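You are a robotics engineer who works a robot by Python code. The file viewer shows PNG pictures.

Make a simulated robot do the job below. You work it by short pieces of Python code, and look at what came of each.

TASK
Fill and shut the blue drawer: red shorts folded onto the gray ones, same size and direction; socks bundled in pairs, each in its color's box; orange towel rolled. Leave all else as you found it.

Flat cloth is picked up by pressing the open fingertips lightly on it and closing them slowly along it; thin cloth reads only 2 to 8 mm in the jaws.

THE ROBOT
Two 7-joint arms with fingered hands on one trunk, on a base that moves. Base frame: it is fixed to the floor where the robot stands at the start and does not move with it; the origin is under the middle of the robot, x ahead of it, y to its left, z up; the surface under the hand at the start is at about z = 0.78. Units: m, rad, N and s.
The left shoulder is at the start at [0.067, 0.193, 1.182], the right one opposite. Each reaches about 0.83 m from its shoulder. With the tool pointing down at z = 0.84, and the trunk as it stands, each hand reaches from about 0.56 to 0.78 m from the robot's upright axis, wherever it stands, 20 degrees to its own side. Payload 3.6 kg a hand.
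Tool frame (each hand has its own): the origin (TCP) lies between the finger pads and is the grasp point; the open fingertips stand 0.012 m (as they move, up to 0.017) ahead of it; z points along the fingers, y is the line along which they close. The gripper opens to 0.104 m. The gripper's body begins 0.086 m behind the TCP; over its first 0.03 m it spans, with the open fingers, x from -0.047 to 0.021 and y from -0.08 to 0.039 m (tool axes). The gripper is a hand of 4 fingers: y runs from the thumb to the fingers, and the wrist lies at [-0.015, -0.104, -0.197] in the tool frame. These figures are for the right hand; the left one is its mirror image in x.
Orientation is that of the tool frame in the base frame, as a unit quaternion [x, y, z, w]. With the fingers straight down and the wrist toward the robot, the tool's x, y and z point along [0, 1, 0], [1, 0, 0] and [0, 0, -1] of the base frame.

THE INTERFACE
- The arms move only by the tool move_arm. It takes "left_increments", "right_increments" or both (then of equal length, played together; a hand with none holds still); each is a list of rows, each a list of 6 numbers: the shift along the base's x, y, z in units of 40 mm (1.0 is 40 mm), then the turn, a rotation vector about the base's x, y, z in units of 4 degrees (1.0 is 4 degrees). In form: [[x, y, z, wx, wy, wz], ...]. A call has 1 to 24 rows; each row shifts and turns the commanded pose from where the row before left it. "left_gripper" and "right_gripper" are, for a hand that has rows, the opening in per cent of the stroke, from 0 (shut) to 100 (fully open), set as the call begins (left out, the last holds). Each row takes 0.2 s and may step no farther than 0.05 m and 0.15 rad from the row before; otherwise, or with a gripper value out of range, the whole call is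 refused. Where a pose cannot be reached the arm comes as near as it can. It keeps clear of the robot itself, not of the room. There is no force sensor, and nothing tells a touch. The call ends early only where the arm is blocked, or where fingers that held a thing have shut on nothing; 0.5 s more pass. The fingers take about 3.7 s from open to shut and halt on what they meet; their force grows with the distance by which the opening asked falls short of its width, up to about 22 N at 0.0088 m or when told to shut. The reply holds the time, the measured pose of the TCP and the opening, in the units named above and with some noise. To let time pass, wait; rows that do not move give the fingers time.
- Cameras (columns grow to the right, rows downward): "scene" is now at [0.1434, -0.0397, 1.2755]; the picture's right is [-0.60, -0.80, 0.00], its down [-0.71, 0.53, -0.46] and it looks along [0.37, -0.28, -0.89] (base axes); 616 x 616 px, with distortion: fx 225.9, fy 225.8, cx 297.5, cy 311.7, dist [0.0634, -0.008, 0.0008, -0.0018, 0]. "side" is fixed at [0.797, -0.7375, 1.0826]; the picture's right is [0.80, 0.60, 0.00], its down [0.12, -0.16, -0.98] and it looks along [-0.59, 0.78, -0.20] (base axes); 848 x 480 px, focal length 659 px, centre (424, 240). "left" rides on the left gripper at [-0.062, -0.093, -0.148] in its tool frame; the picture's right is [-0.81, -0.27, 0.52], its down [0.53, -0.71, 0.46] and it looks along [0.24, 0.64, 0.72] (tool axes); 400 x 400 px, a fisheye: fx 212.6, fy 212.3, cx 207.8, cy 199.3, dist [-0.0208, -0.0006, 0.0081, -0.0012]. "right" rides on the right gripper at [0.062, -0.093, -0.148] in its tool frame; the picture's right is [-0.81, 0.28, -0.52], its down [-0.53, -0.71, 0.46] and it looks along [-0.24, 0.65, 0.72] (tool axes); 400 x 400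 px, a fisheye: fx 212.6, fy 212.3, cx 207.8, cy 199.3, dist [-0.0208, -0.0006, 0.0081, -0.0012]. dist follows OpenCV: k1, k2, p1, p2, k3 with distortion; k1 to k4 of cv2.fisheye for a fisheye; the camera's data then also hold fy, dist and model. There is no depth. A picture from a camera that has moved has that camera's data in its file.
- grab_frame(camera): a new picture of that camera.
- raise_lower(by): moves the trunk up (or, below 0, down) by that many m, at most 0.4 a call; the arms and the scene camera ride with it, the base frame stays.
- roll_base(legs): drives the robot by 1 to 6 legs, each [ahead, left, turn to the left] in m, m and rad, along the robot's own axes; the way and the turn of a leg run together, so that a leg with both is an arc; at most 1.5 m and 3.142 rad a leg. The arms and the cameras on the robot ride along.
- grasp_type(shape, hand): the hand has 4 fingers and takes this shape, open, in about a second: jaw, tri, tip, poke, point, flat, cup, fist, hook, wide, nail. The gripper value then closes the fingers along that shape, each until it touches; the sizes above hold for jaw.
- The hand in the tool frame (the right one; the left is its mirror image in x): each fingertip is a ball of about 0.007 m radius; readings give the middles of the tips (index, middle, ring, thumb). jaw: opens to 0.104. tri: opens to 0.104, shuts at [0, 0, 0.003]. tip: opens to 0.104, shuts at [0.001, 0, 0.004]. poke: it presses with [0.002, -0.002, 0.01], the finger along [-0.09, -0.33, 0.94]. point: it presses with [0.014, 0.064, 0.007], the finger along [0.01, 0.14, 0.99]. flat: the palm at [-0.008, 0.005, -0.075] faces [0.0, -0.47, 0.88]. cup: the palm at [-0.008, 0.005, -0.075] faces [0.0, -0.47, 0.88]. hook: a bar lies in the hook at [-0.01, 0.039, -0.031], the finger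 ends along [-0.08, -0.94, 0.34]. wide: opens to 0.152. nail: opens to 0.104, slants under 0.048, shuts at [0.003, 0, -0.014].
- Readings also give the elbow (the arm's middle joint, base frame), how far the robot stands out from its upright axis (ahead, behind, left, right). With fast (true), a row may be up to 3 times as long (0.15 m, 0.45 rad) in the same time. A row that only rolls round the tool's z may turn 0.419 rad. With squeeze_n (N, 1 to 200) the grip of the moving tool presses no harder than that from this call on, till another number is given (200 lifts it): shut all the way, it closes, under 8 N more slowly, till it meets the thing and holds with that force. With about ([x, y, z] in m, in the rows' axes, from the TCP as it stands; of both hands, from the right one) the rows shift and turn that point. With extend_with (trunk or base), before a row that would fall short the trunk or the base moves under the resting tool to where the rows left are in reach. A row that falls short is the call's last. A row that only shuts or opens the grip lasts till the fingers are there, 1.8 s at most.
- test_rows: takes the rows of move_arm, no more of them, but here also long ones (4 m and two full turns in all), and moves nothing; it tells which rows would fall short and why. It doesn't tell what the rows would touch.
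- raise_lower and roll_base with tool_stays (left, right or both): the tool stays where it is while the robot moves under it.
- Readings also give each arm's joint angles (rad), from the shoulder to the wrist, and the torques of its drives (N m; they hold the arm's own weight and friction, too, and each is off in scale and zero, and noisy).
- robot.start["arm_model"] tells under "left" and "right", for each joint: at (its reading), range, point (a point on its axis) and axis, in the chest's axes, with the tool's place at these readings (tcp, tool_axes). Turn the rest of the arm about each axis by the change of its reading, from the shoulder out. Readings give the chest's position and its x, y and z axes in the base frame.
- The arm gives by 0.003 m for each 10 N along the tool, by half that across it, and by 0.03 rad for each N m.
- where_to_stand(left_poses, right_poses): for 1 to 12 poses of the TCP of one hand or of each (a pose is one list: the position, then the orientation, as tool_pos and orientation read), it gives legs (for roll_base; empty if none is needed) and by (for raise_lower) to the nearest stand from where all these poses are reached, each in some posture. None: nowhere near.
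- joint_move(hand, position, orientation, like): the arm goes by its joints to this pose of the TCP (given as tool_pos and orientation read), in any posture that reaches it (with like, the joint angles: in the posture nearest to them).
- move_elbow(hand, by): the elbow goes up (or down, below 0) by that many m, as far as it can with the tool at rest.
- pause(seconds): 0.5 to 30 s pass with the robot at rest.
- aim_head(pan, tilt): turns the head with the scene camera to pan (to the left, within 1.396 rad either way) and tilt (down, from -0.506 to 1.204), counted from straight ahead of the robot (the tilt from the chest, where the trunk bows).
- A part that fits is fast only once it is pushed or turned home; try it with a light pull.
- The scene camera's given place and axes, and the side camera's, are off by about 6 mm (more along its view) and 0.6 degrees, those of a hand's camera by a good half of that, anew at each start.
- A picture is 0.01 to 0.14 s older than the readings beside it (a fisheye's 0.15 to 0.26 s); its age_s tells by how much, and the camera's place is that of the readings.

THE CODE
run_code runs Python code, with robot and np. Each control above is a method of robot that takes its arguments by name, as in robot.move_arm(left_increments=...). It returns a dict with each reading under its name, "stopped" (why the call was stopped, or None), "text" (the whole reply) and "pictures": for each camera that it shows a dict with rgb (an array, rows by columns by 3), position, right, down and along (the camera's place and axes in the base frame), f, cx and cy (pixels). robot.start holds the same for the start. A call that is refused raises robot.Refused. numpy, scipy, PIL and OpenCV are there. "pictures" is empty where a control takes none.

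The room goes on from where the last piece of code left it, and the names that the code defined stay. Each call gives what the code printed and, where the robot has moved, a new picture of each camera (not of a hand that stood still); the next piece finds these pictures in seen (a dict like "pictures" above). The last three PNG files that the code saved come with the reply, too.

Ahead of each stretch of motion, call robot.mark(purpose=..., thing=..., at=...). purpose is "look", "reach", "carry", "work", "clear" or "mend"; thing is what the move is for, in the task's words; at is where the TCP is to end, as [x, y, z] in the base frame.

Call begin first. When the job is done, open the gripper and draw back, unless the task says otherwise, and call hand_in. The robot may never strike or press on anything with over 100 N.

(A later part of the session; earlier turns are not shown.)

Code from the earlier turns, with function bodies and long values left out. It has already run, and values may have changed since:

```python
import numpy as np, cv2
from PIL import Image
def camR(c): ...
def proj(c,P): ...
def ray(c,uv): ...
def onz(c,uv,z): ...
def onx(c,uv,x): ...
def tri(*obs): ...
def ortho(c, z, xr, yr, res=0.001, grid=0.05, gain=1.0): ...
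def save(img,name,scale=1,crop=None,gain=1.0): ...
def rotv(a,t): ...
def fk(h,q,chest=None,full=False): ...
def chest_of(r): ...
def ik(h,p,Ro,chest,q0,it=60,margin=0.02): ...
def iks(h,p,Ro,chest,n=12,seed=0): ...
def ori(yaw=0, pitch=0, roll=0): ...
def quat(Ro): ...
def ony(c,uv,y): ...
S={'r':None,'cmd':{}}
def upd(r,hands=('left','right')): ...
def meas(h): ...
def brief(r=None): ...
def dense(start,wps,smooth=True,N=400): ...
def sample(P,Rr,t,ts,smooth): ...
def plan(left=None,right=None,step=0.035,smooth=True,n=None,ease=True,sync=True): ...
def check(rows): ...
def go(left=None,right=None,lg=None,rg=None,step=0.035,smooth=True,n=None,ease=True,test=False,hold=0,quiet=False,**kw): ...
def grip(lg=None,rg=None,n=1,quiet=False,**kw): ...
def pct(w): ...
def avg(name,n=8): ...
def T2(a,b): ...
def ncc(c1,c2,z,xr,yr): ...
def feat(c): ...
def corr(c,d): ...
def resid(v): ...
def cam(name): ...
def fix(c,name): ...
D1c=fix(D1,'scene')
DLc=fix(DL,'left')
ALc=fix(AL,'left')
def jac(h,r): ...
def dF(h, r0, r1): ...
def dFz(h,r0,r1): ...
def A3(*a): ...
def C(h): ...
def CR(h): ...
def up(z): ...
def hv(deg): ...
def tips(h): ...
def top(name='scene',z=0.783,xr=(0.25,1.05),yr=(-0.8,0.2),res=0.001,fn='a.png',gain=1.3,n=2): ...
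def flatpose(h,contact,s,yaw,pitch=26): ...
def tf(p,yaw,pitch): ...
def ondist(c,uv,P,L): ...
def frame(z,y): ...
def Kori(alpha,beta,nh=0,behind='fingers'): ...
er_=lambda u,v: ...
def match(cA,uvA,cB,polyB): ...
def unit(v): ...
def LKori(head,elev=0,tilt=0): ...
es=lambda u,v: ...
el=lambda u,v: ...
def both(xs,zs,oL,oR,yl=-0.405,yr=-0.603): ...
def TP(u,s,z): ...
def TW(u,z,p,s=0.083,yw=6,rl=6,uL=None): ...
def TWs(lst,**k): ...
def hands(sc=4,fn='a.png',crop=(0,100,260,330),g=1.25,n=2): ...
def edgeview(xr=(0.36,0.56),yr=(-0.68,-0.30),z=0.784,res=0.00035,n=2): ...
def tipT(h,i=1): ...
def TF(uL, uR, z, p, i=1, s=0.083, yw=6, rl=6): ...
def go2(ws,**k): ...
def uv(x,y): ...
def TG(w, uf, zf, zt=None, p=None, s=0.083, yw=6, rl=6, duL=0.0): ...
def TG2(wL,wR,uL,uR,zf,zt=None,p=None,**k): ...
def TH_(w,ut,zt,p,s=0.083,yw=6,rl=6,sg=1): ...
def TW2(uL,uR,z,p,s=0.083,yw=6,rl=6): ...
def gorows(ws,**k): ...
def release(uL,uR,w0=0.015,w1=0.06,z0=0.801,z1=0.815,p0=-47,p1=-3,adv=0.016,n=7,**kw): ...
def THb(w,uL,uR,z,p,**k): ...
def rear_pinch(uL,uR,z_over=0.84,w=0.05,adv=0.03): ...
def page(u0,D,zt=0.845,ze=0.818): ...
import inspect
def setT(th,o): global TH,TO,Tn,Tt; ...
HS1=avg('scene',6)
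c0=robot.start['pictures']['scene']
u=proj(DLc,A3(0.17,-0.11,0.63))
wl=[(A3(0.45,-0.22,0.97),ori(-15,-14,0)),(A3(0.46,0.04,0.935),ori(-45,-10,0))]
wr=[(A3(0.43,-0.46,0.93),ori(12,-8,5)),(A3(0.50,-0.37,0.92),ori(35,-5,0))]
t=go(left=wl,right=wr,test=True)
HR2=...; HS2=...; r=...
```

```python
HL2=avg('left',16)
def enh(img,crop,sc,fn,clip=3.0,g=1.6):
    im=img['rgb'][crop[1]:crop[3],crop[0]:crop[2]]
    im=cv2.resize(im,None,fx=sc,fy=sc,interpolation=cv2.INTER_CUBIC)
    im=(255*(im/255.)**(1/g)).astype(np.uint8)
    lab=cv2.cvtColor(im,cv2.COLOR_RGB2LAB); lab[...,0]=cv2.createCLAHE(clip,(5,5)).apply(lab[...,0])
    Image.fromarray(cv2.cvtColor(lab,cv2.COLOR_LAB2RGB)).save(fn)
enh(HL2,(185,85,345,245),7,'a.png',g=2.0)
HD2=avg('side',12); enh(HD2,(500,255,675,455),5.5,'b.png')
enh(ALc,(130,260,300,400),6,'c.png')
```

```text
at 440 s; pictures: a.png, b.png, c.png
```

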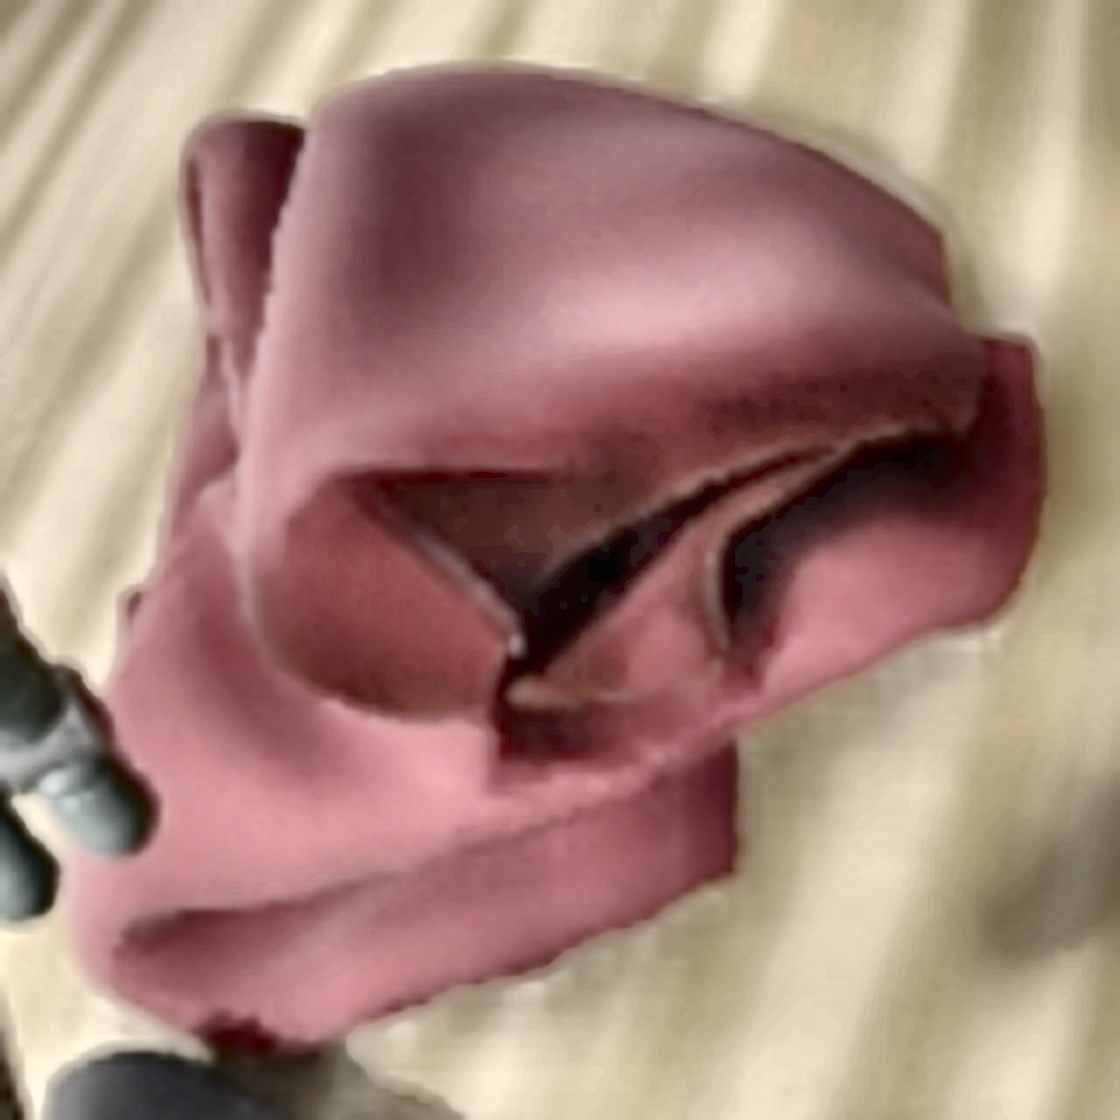

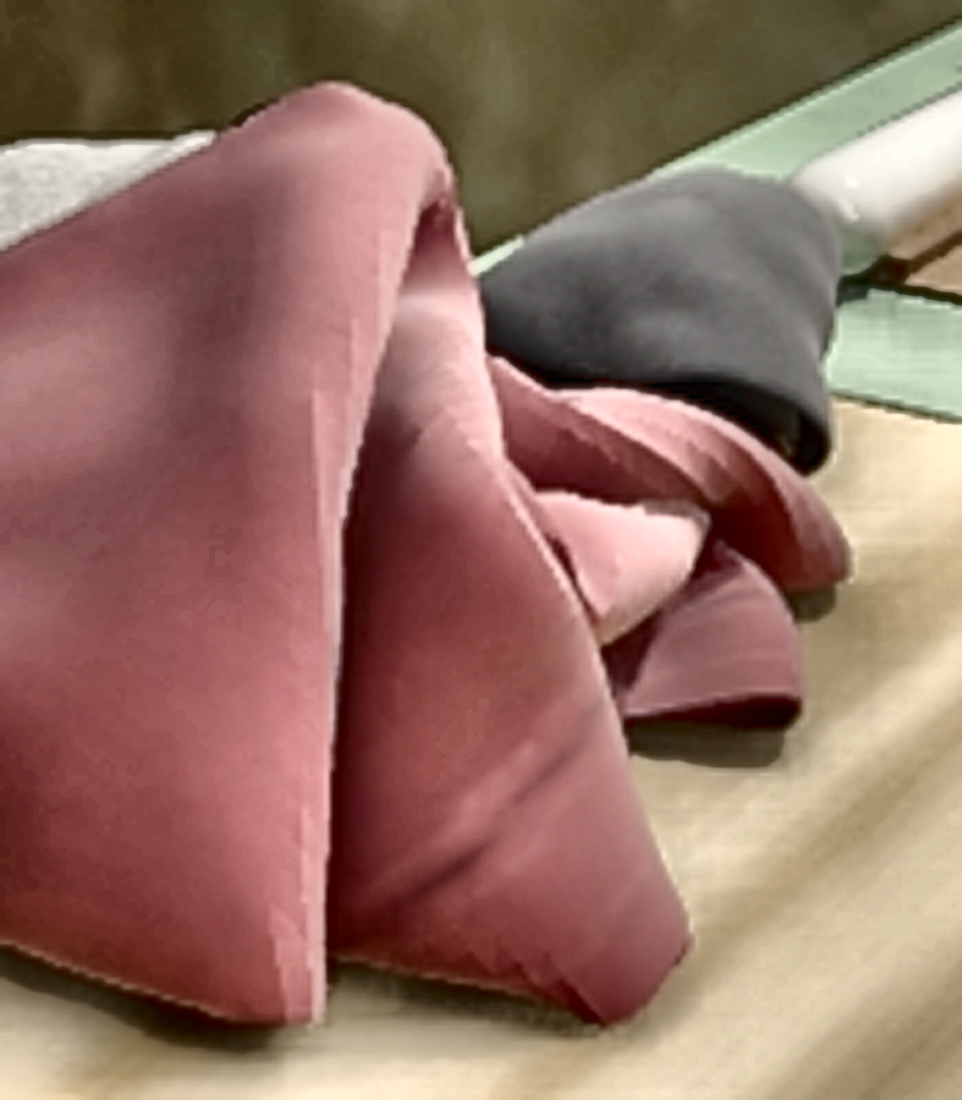

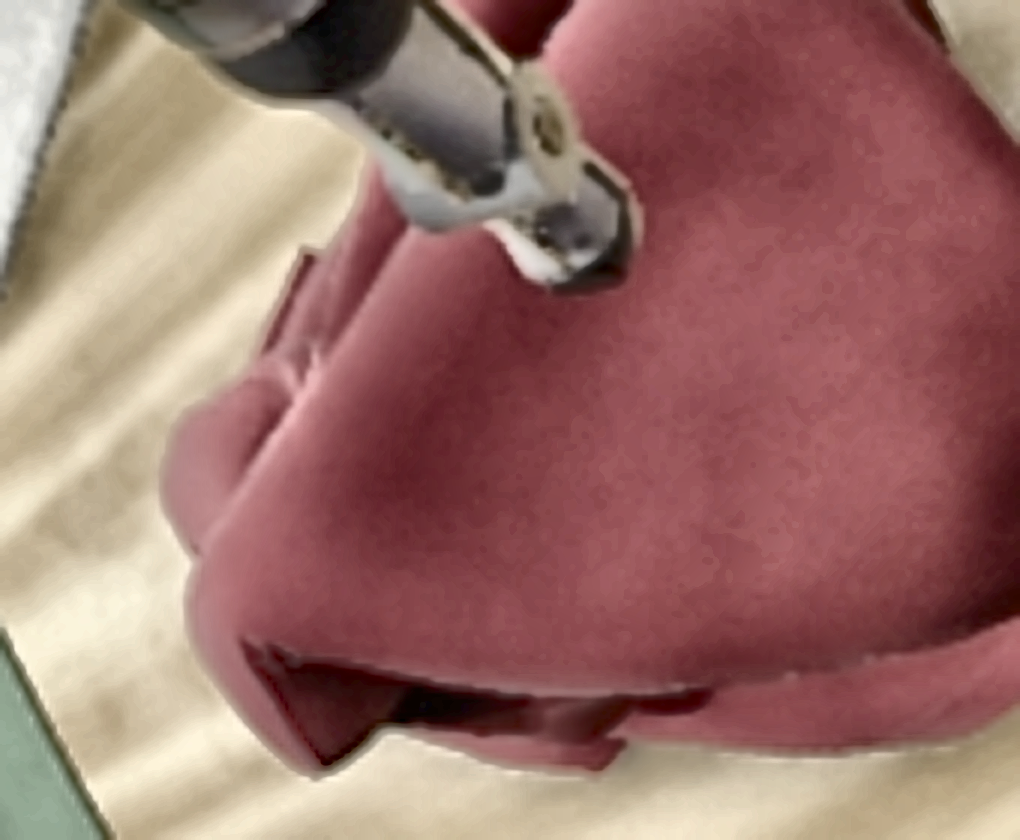

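```python
def zs(u,v,x0,y0,s): return (x0+(u+0.5)/s-0.5,y0+(v+0.5)/s-0.5)
Ls=lambda u,v:(HL2,zs(u,v,185,85,7)); Ss=lambda u,v:(HS2,zs(u,v,160,280,7)); Rs_=lambda u,v:(HR2,zs(u,v,0,20,4)); S1=lambda u,v:(HS1,zs(u,v,70,280,7)); S0=lambda u,v:(c0,zs(u,v,165,225,8))
print('K1',tri(Ls(518,652),Ss(238,378),S1(80,388),S0(332,572)))
print('apex',tri(Ls(345,483),Ss(312,255),S1(165,275),S0(342,395),Rs_(350,165)))
print('K2',tri(Ls(735,872),Ss(310,595),S1(242,612),S0(497,788)))
print('K3',tri(Ls(1030,345),Ss(738,705),S1(660,722),S0(982,635),Rs_(143,617)))
print('Kn',tri(Ls(940,235),Ss(852,610),S1(815,615),S0(1018,520),Rs_(245,678)))
print('Km',tri(Ls(965,415),Ss(650,672),S1(610,698),S0(860,655)))
print('fold corner',tri(Ls(735,660),Ss(420,548),S1(340,572),S0(565,668)))
```

```text
K1 (array([ 0.4493, -0.0389,  0.8763]), [0.002, 0.0005, 0.0011, 0.003])
apex (array([ 0.479 , -0.0611,  0.8938]), [0.0015, 0.0019, 0.0022, 0.0024, 0.0027])
K2 (array([ 0.4212, -0.0373,  0.7851]), [0.0017, 0.0008, 0.0005, 0.0025])
K3 (array([ 0.3727, -0.1798,  0.7898]), [0.0034, 0.0007, 0.0017, 0.0041, 0.0022])
Kn (array([ 0.4037, -0.216 ,  0.7849]), [0.0071, 0.0008, 0.0027, 0.0028, 0.003])
Km (array([ 0.3884, -0.1536,  0.7835]), [0.0033, 0.0032, 0.0069, 0.0076])
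fold corner (array([ 0.4275, -0.0753,  0.8043]), [0.0004, 0.0016, 0.0042, 0.0053])
at 440 s; pictures: none, as the robot has not moved
```

```python
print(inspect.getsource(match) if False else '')
poly=[zs(u,v,160,280,7) for u,v in [(238,378),(270,388),(298,398),(330,440)]]
for uv_ in [(505,690),(497,715),(420,716),(330,690)]:
    try: print(uv_,match(HL2,zs(*uv_,185,85,7),HS2,poly))
    except Exception as e: print(e)
poly=[zs(u,v,0,20,4) for u,v in [(350,165),(320,165),(283,180),(283,225),(270,260)]]
for uv_ in [(430,560),(518,652),(505,690),(497,715)]:
    print('R',uv_,match(HL2,zs(*uv_,185,85,7),HR2,poly))
poly=[zs(u,v,160,280,7) for u,v in [(300,398),(350,425),(420,460),(470,495),(560,590),(650,672)]]
for uv_ in [(560,575),(680,492),(800,445),(600,470)]:
    print('low',uv_,match(HL2,zs(*uv_,185,85,7),HS2,poly))
enh(HS2,(180,300,250,370),14,'a.png',g=2.2)
enh(HR2,(55,45,125,115),14,'b.png',g=1.8)
```

```text
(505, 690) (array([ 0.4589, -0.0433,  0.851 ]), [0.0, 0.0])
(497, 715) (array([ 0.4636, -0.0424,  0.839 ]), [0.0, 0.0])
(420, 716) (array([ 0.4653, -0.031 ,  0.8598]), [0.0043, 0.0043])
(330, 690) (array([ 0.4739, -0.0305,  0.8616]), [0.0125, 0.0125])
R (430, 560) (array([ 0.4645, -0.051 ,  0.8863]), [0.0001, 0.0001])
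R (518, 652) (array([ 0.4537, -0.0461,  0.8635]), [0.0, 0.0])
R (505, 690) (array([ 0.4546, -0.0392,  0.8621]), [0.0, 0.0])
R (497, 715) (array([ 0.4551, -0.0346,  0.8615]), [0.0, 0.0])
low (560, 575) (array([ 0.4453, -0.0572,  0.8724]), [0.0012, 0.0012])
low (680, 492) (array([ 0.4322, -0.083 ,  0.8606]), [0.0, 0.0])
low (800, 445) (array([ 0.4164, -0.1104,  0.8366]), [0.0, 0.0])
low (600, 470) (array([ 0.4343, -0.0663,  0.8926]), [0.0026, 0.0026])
at 440 s; pictures: a.png, b.png
```

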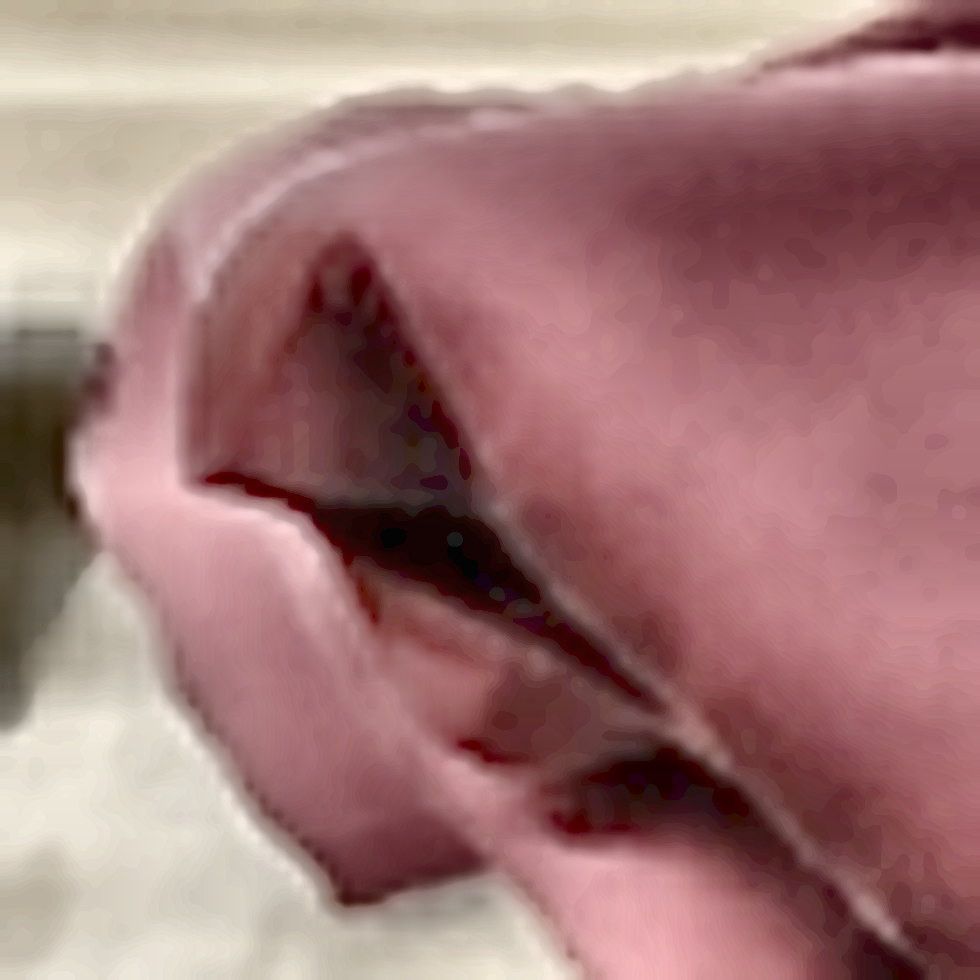

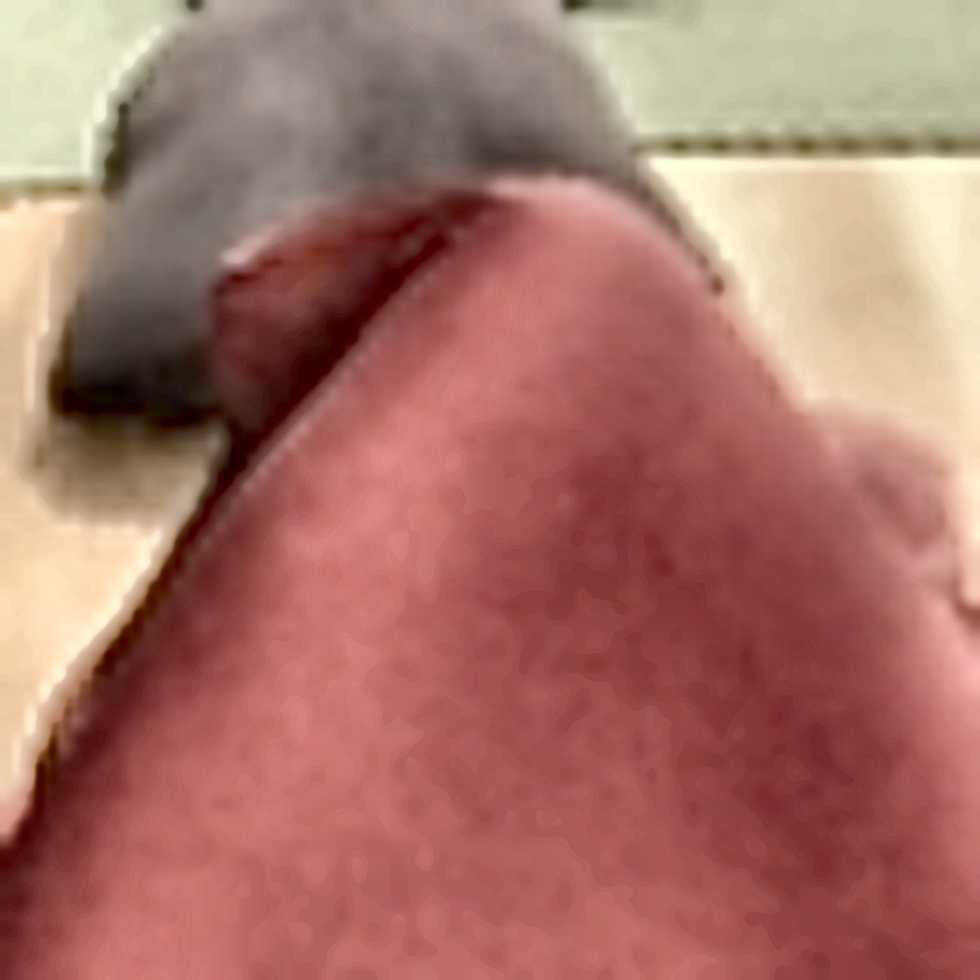

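```python
Rg=ori(55,0,0); Pg=A3(0.463,-0.046,0.866)
wl=[(A3(0.465,0.08,0.95),ori(-50,-10,0)),(A3(0.47,0.11,0.96),ori(-55,-8,0)),(A3(0.47,0.115,0.96),ori(-55,-8,0))]
wr=[(A3(0.48,-0.2,0.945),ori(46,-3,0)),(Pg+A3(0.002,-0.012,0.06),Rg),(Pg+up(0.035),Rg)]
t=go(left=wl,right=wr,test=True)
if 'every row' in t['text']:
    robot.mark(purpose='reach',thing='red shorts',at=list(map(float,Pg)))
    r=go(left=wl,right=wr,step=0.042,rg=pct(0.032),quiet=True)
    cl=avg('left',4); cr=avg('right',4)
    enh(cl,(170,70,340,230),6,'a.png',clip=1.5); enh(cr,(110,150,290,330),6,'b.png',clip=1.5); print(tips('right'))
```

```text
rows 10 every row is in reach
left fingertips at the last pose, as now bent (base frame): [[0.486, 0.082, 0.951], [0.5, 0.091, 0.951], [0.514, 0.1, 0.955], [0.448, 0.146, 0.963]]
right fingertips at the last pose, as now bent (base frame): [[0.479, -0.012, 0.897], [0.493, -0.022, 0.897], [0.507, -0.031, 0.901], [0.441, -0.077, 0.898]]
[[ 0.4714 -0.024   0.8971]
 [ 0.4853 -0.0339  0.8983]
 [ 0.4997 -0.0428  0.9013]
 [ 0.4502 -0.0664  0.899 ]]
at 442 s; pictures: scene, right, left, side, a.png, b.png
```

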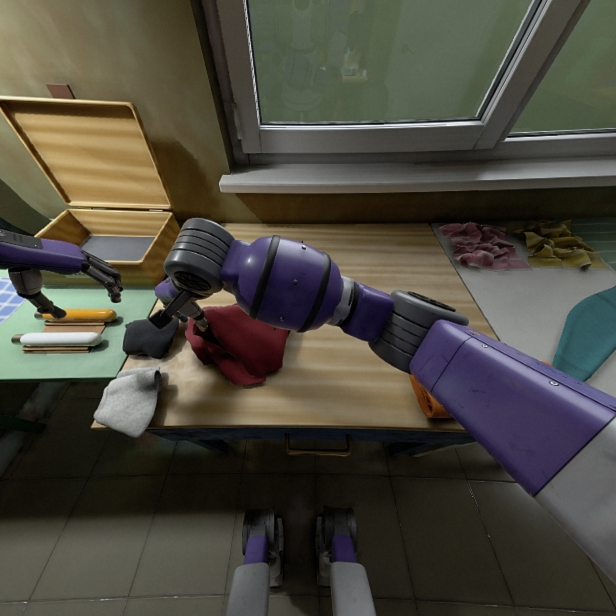

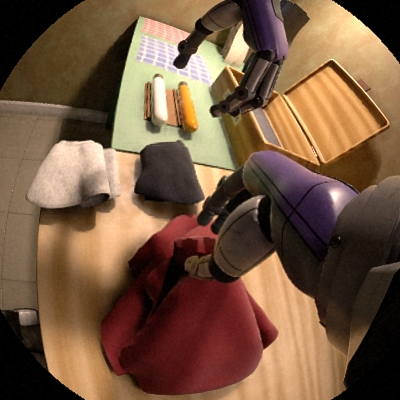

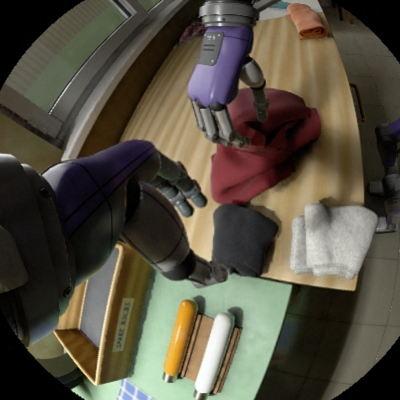

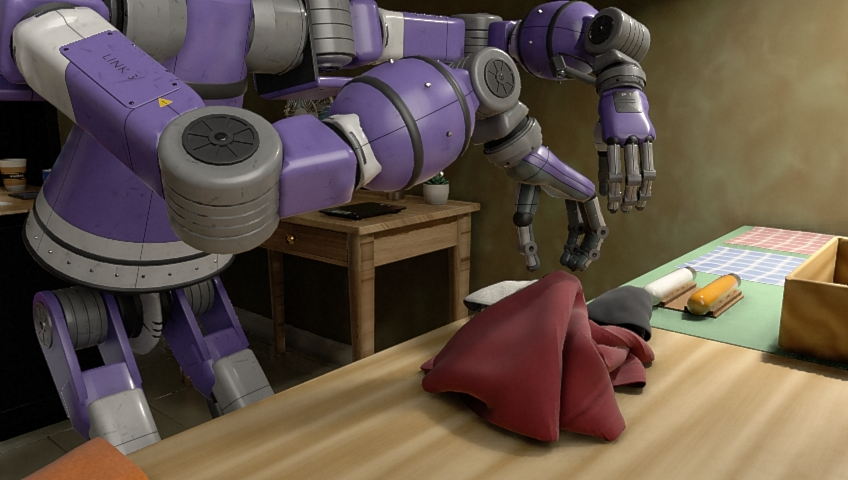

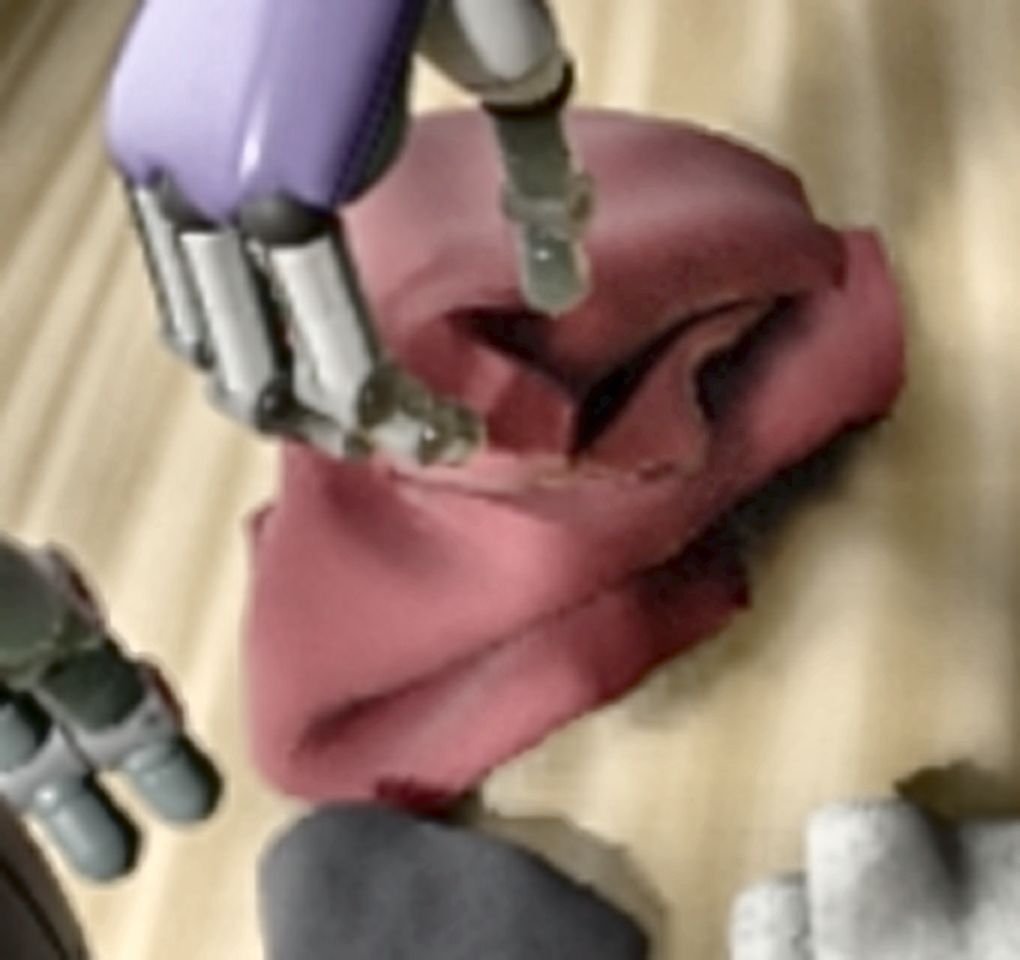

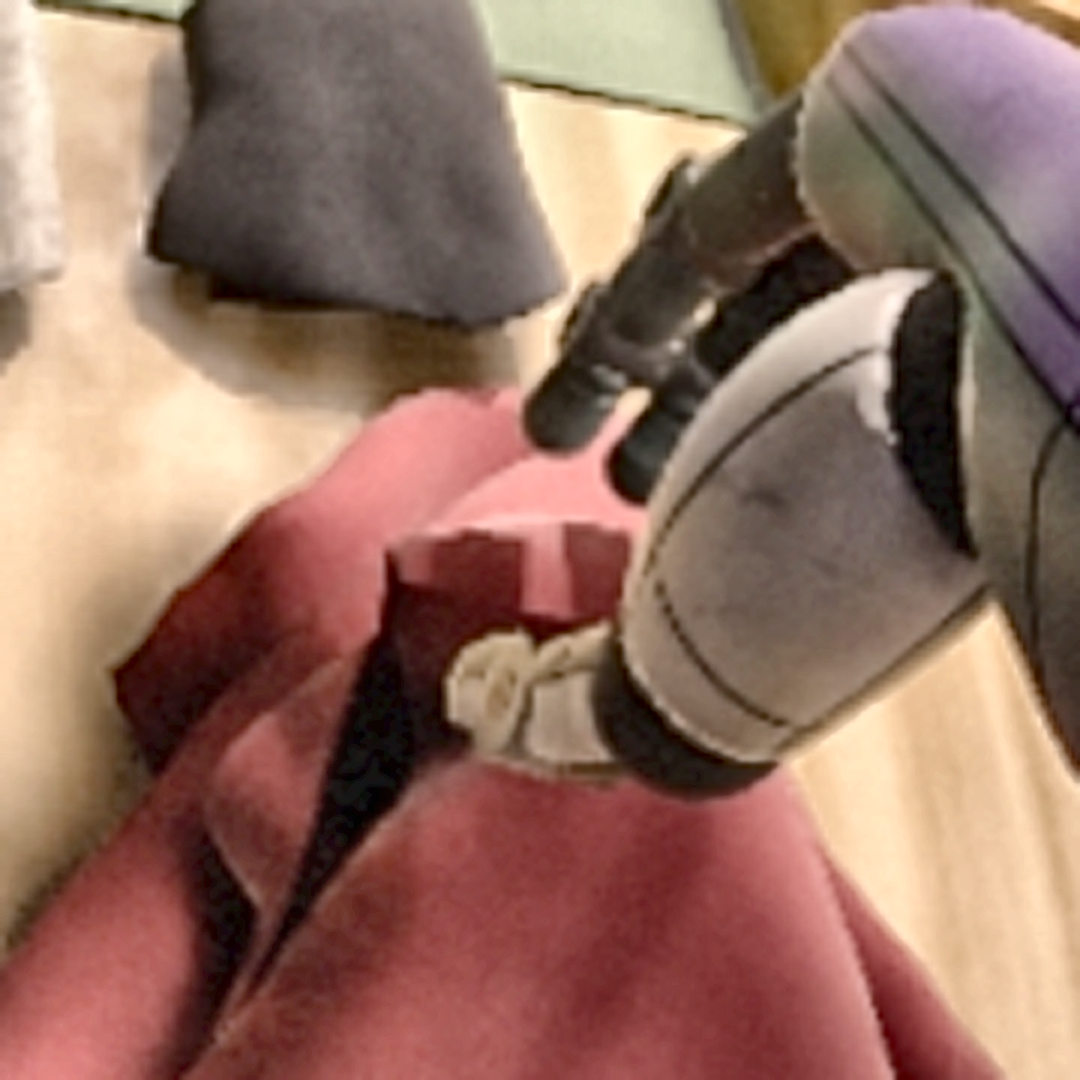

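```python
r=go(right=[(Pg+A3(0.001,0.002,-0.006),Rg)],step=0.018,quiet=True)
r=grip(rg=0,squeeze_n=14,quiet=True); print(r['right_width'])
cl=avg('left',4); cr=avg('right',4)
enh(cl,(170,70,340,230),5,'a.png',clip=1.5); enh(cr,(110,150,290,330),5,'b.png',clip=1.5); print(tips('right'))
```

```text
0.0
[[ 0.4637 -0.0387  0.8557]
 [ 0.4755 -0.047   0.8542]
 [ 0.4861 -0.0595  0.8601]
 [ 0.4571 -0.0544  0.8559]]
at 445 s; pictures: scene, right, side, a.png, b.png
```

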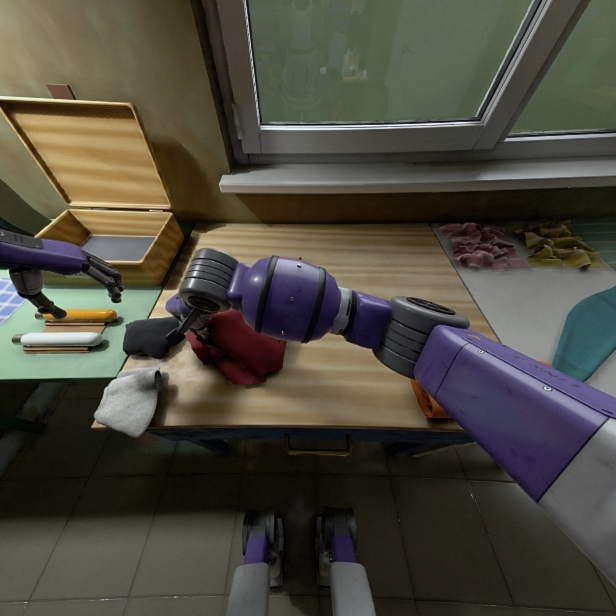

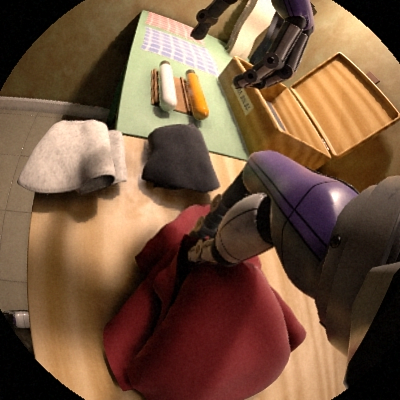

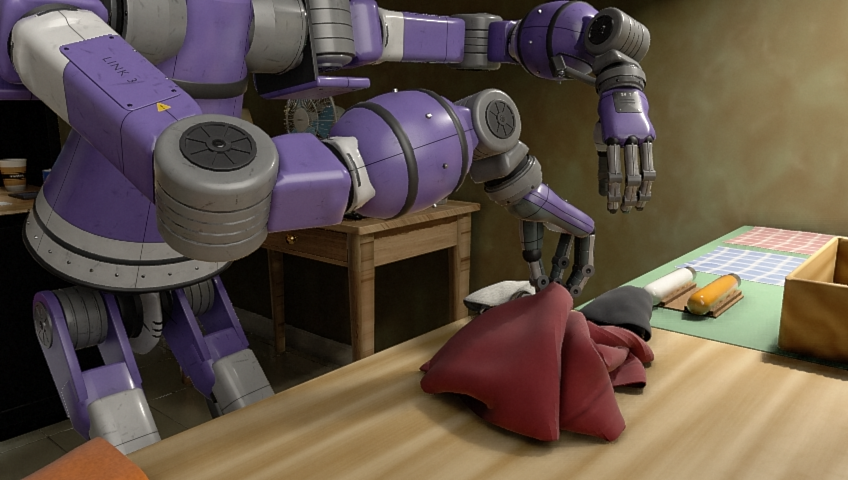

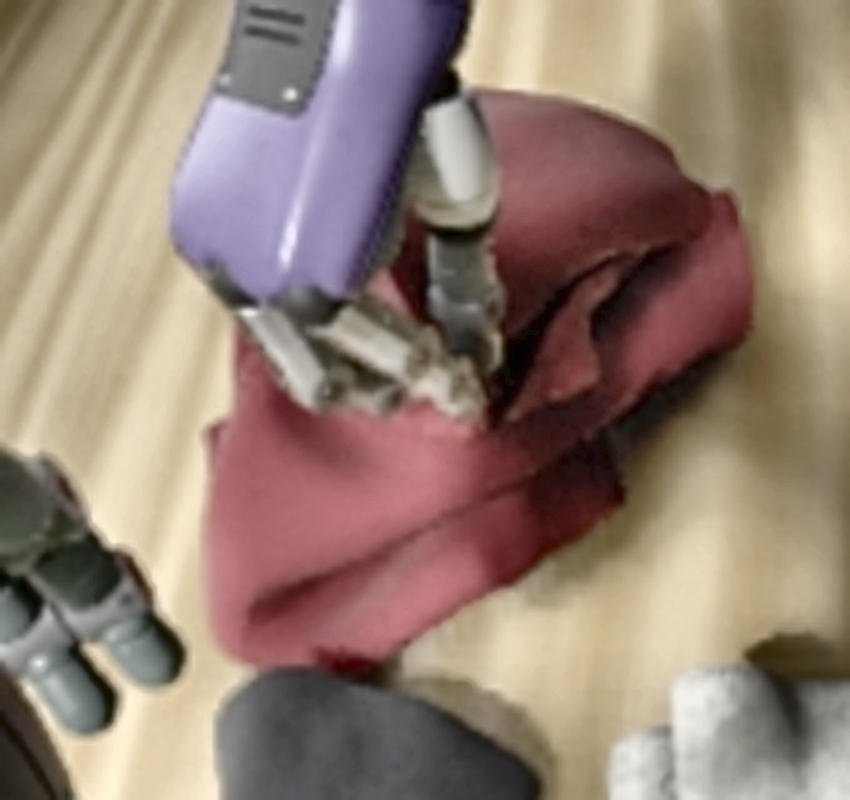

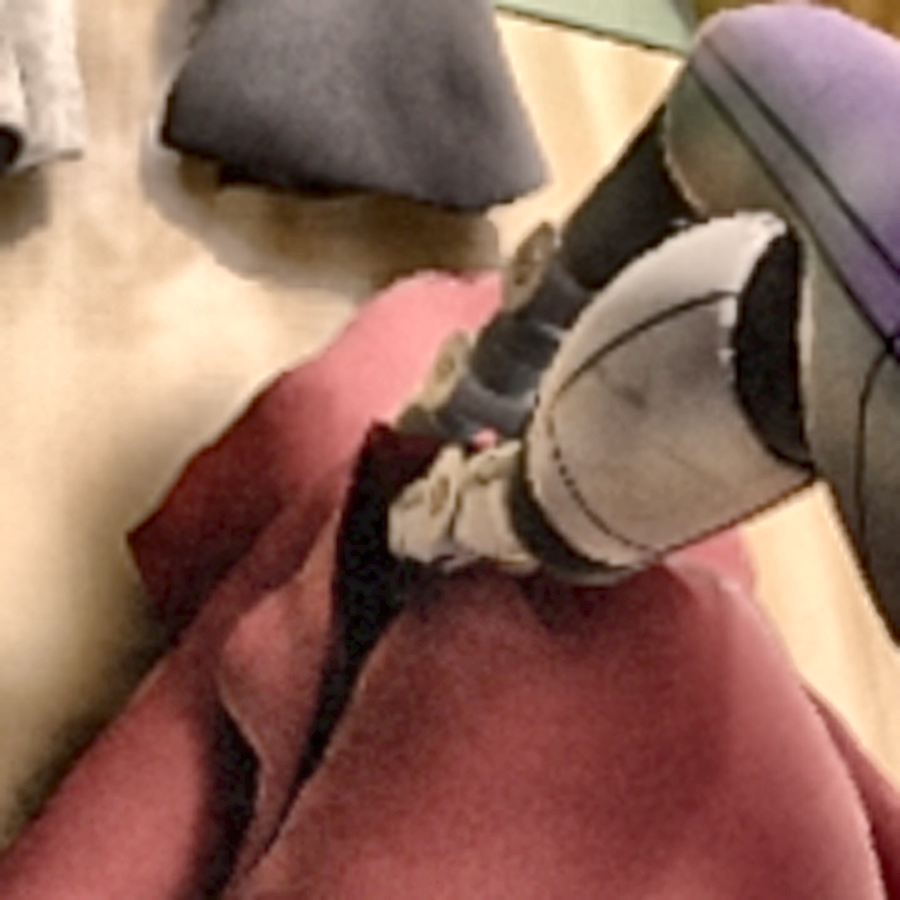

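```python
wr=[(A3(0.475,-0.075,0.95),ori(52,5,0)),(A3(0.53,-0.22,1.10),ori(40,15,0)),(A3(0.57,-0.34,1.17),ori(30,22,0))]
t=go(right=wr,test=True)
if 'every row' in t['text']:
    robot.mark(purpose='work',thing='red shorts',at=[0.57,-0.34,1.17])
    r=go(right=wr,step=0.035,quiet=True); print(r['right_width'])
    c=avg('scene',4); save(c,'a.png',3.5,crop=(150,130,450,430),gain=1.5)
```

```text
rows 14 every row is in reach
right fingertips at the last pose, as now bent (base frame): [[0.572, -0.334, 1.168], [0.58, -0.347, 1.166], [0.584, -0.364, 1.17], [0.562, -0.345, 1.161]]
0.0
at 449 s; pictures: scene, right, side, a.png
```

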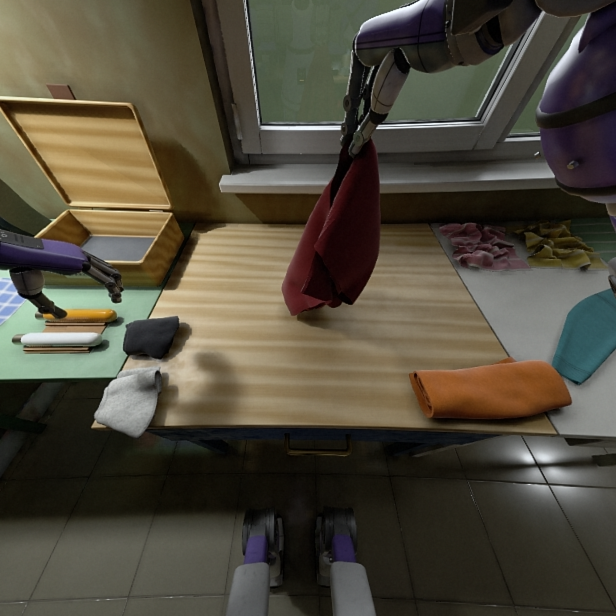

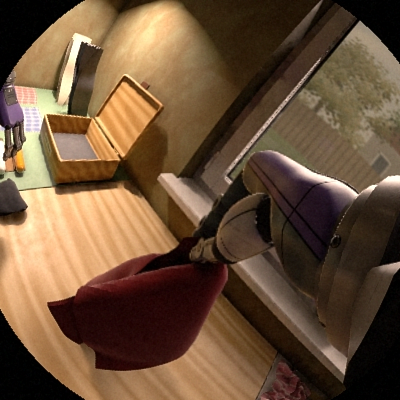

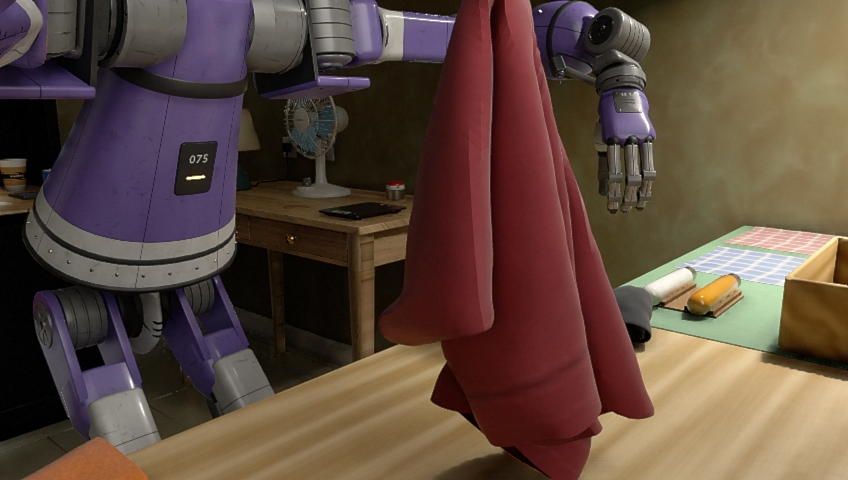

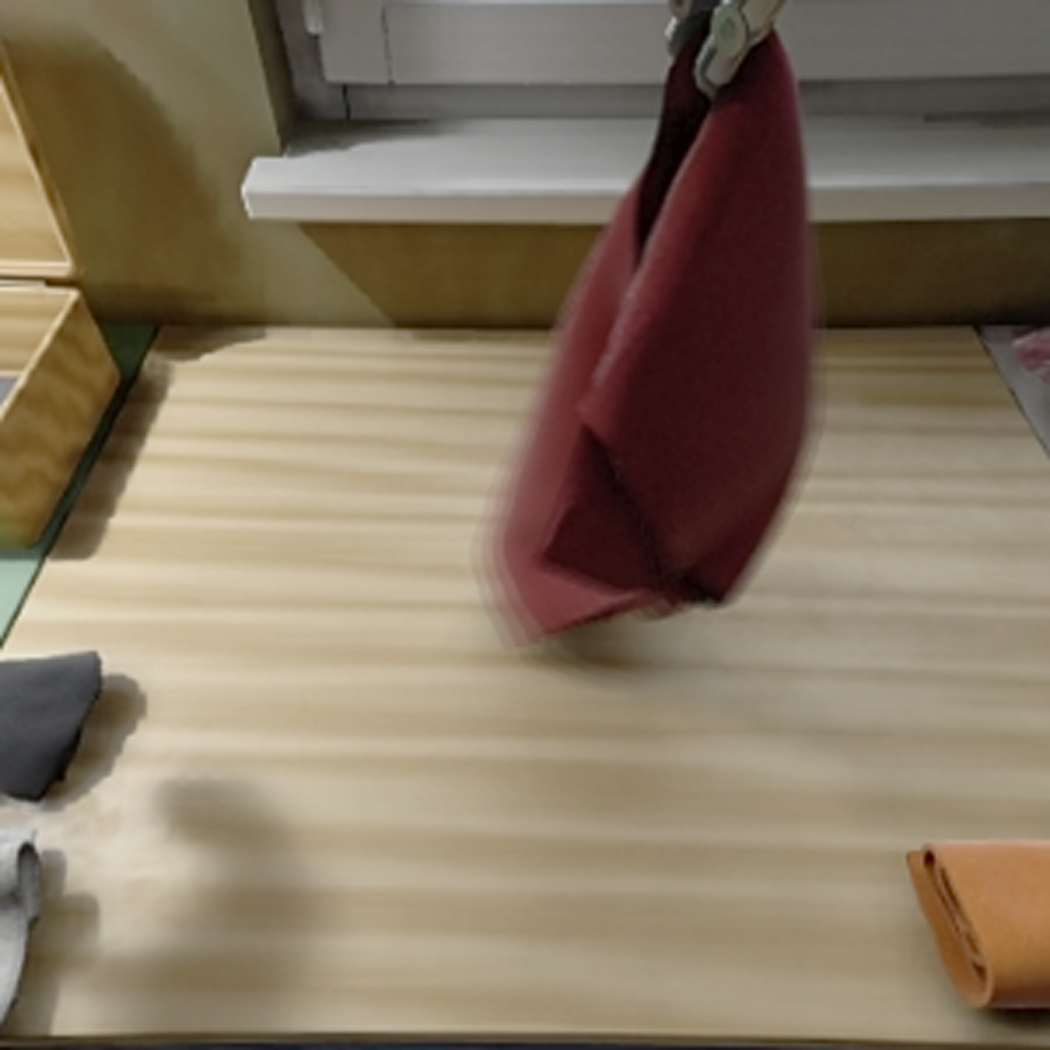

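```python
r=robot.pause(seconds=2.0); S['r']=r
G_s=avg('scene',4); G_d=avg('side',4); G_l=avg('left',4); G_r=avg('right',4)
enh(G_s,(260,125,410,335),5,'a.png',clip=2,g=1.9); enh(G_d,(360,180,680,480),3.4,'b.png',clip=2); save(G_l,'c.png',2.6,gain=1.7)
```

```text
at 455 s; pictures: scene, side, a.png, b.png, c.png
```

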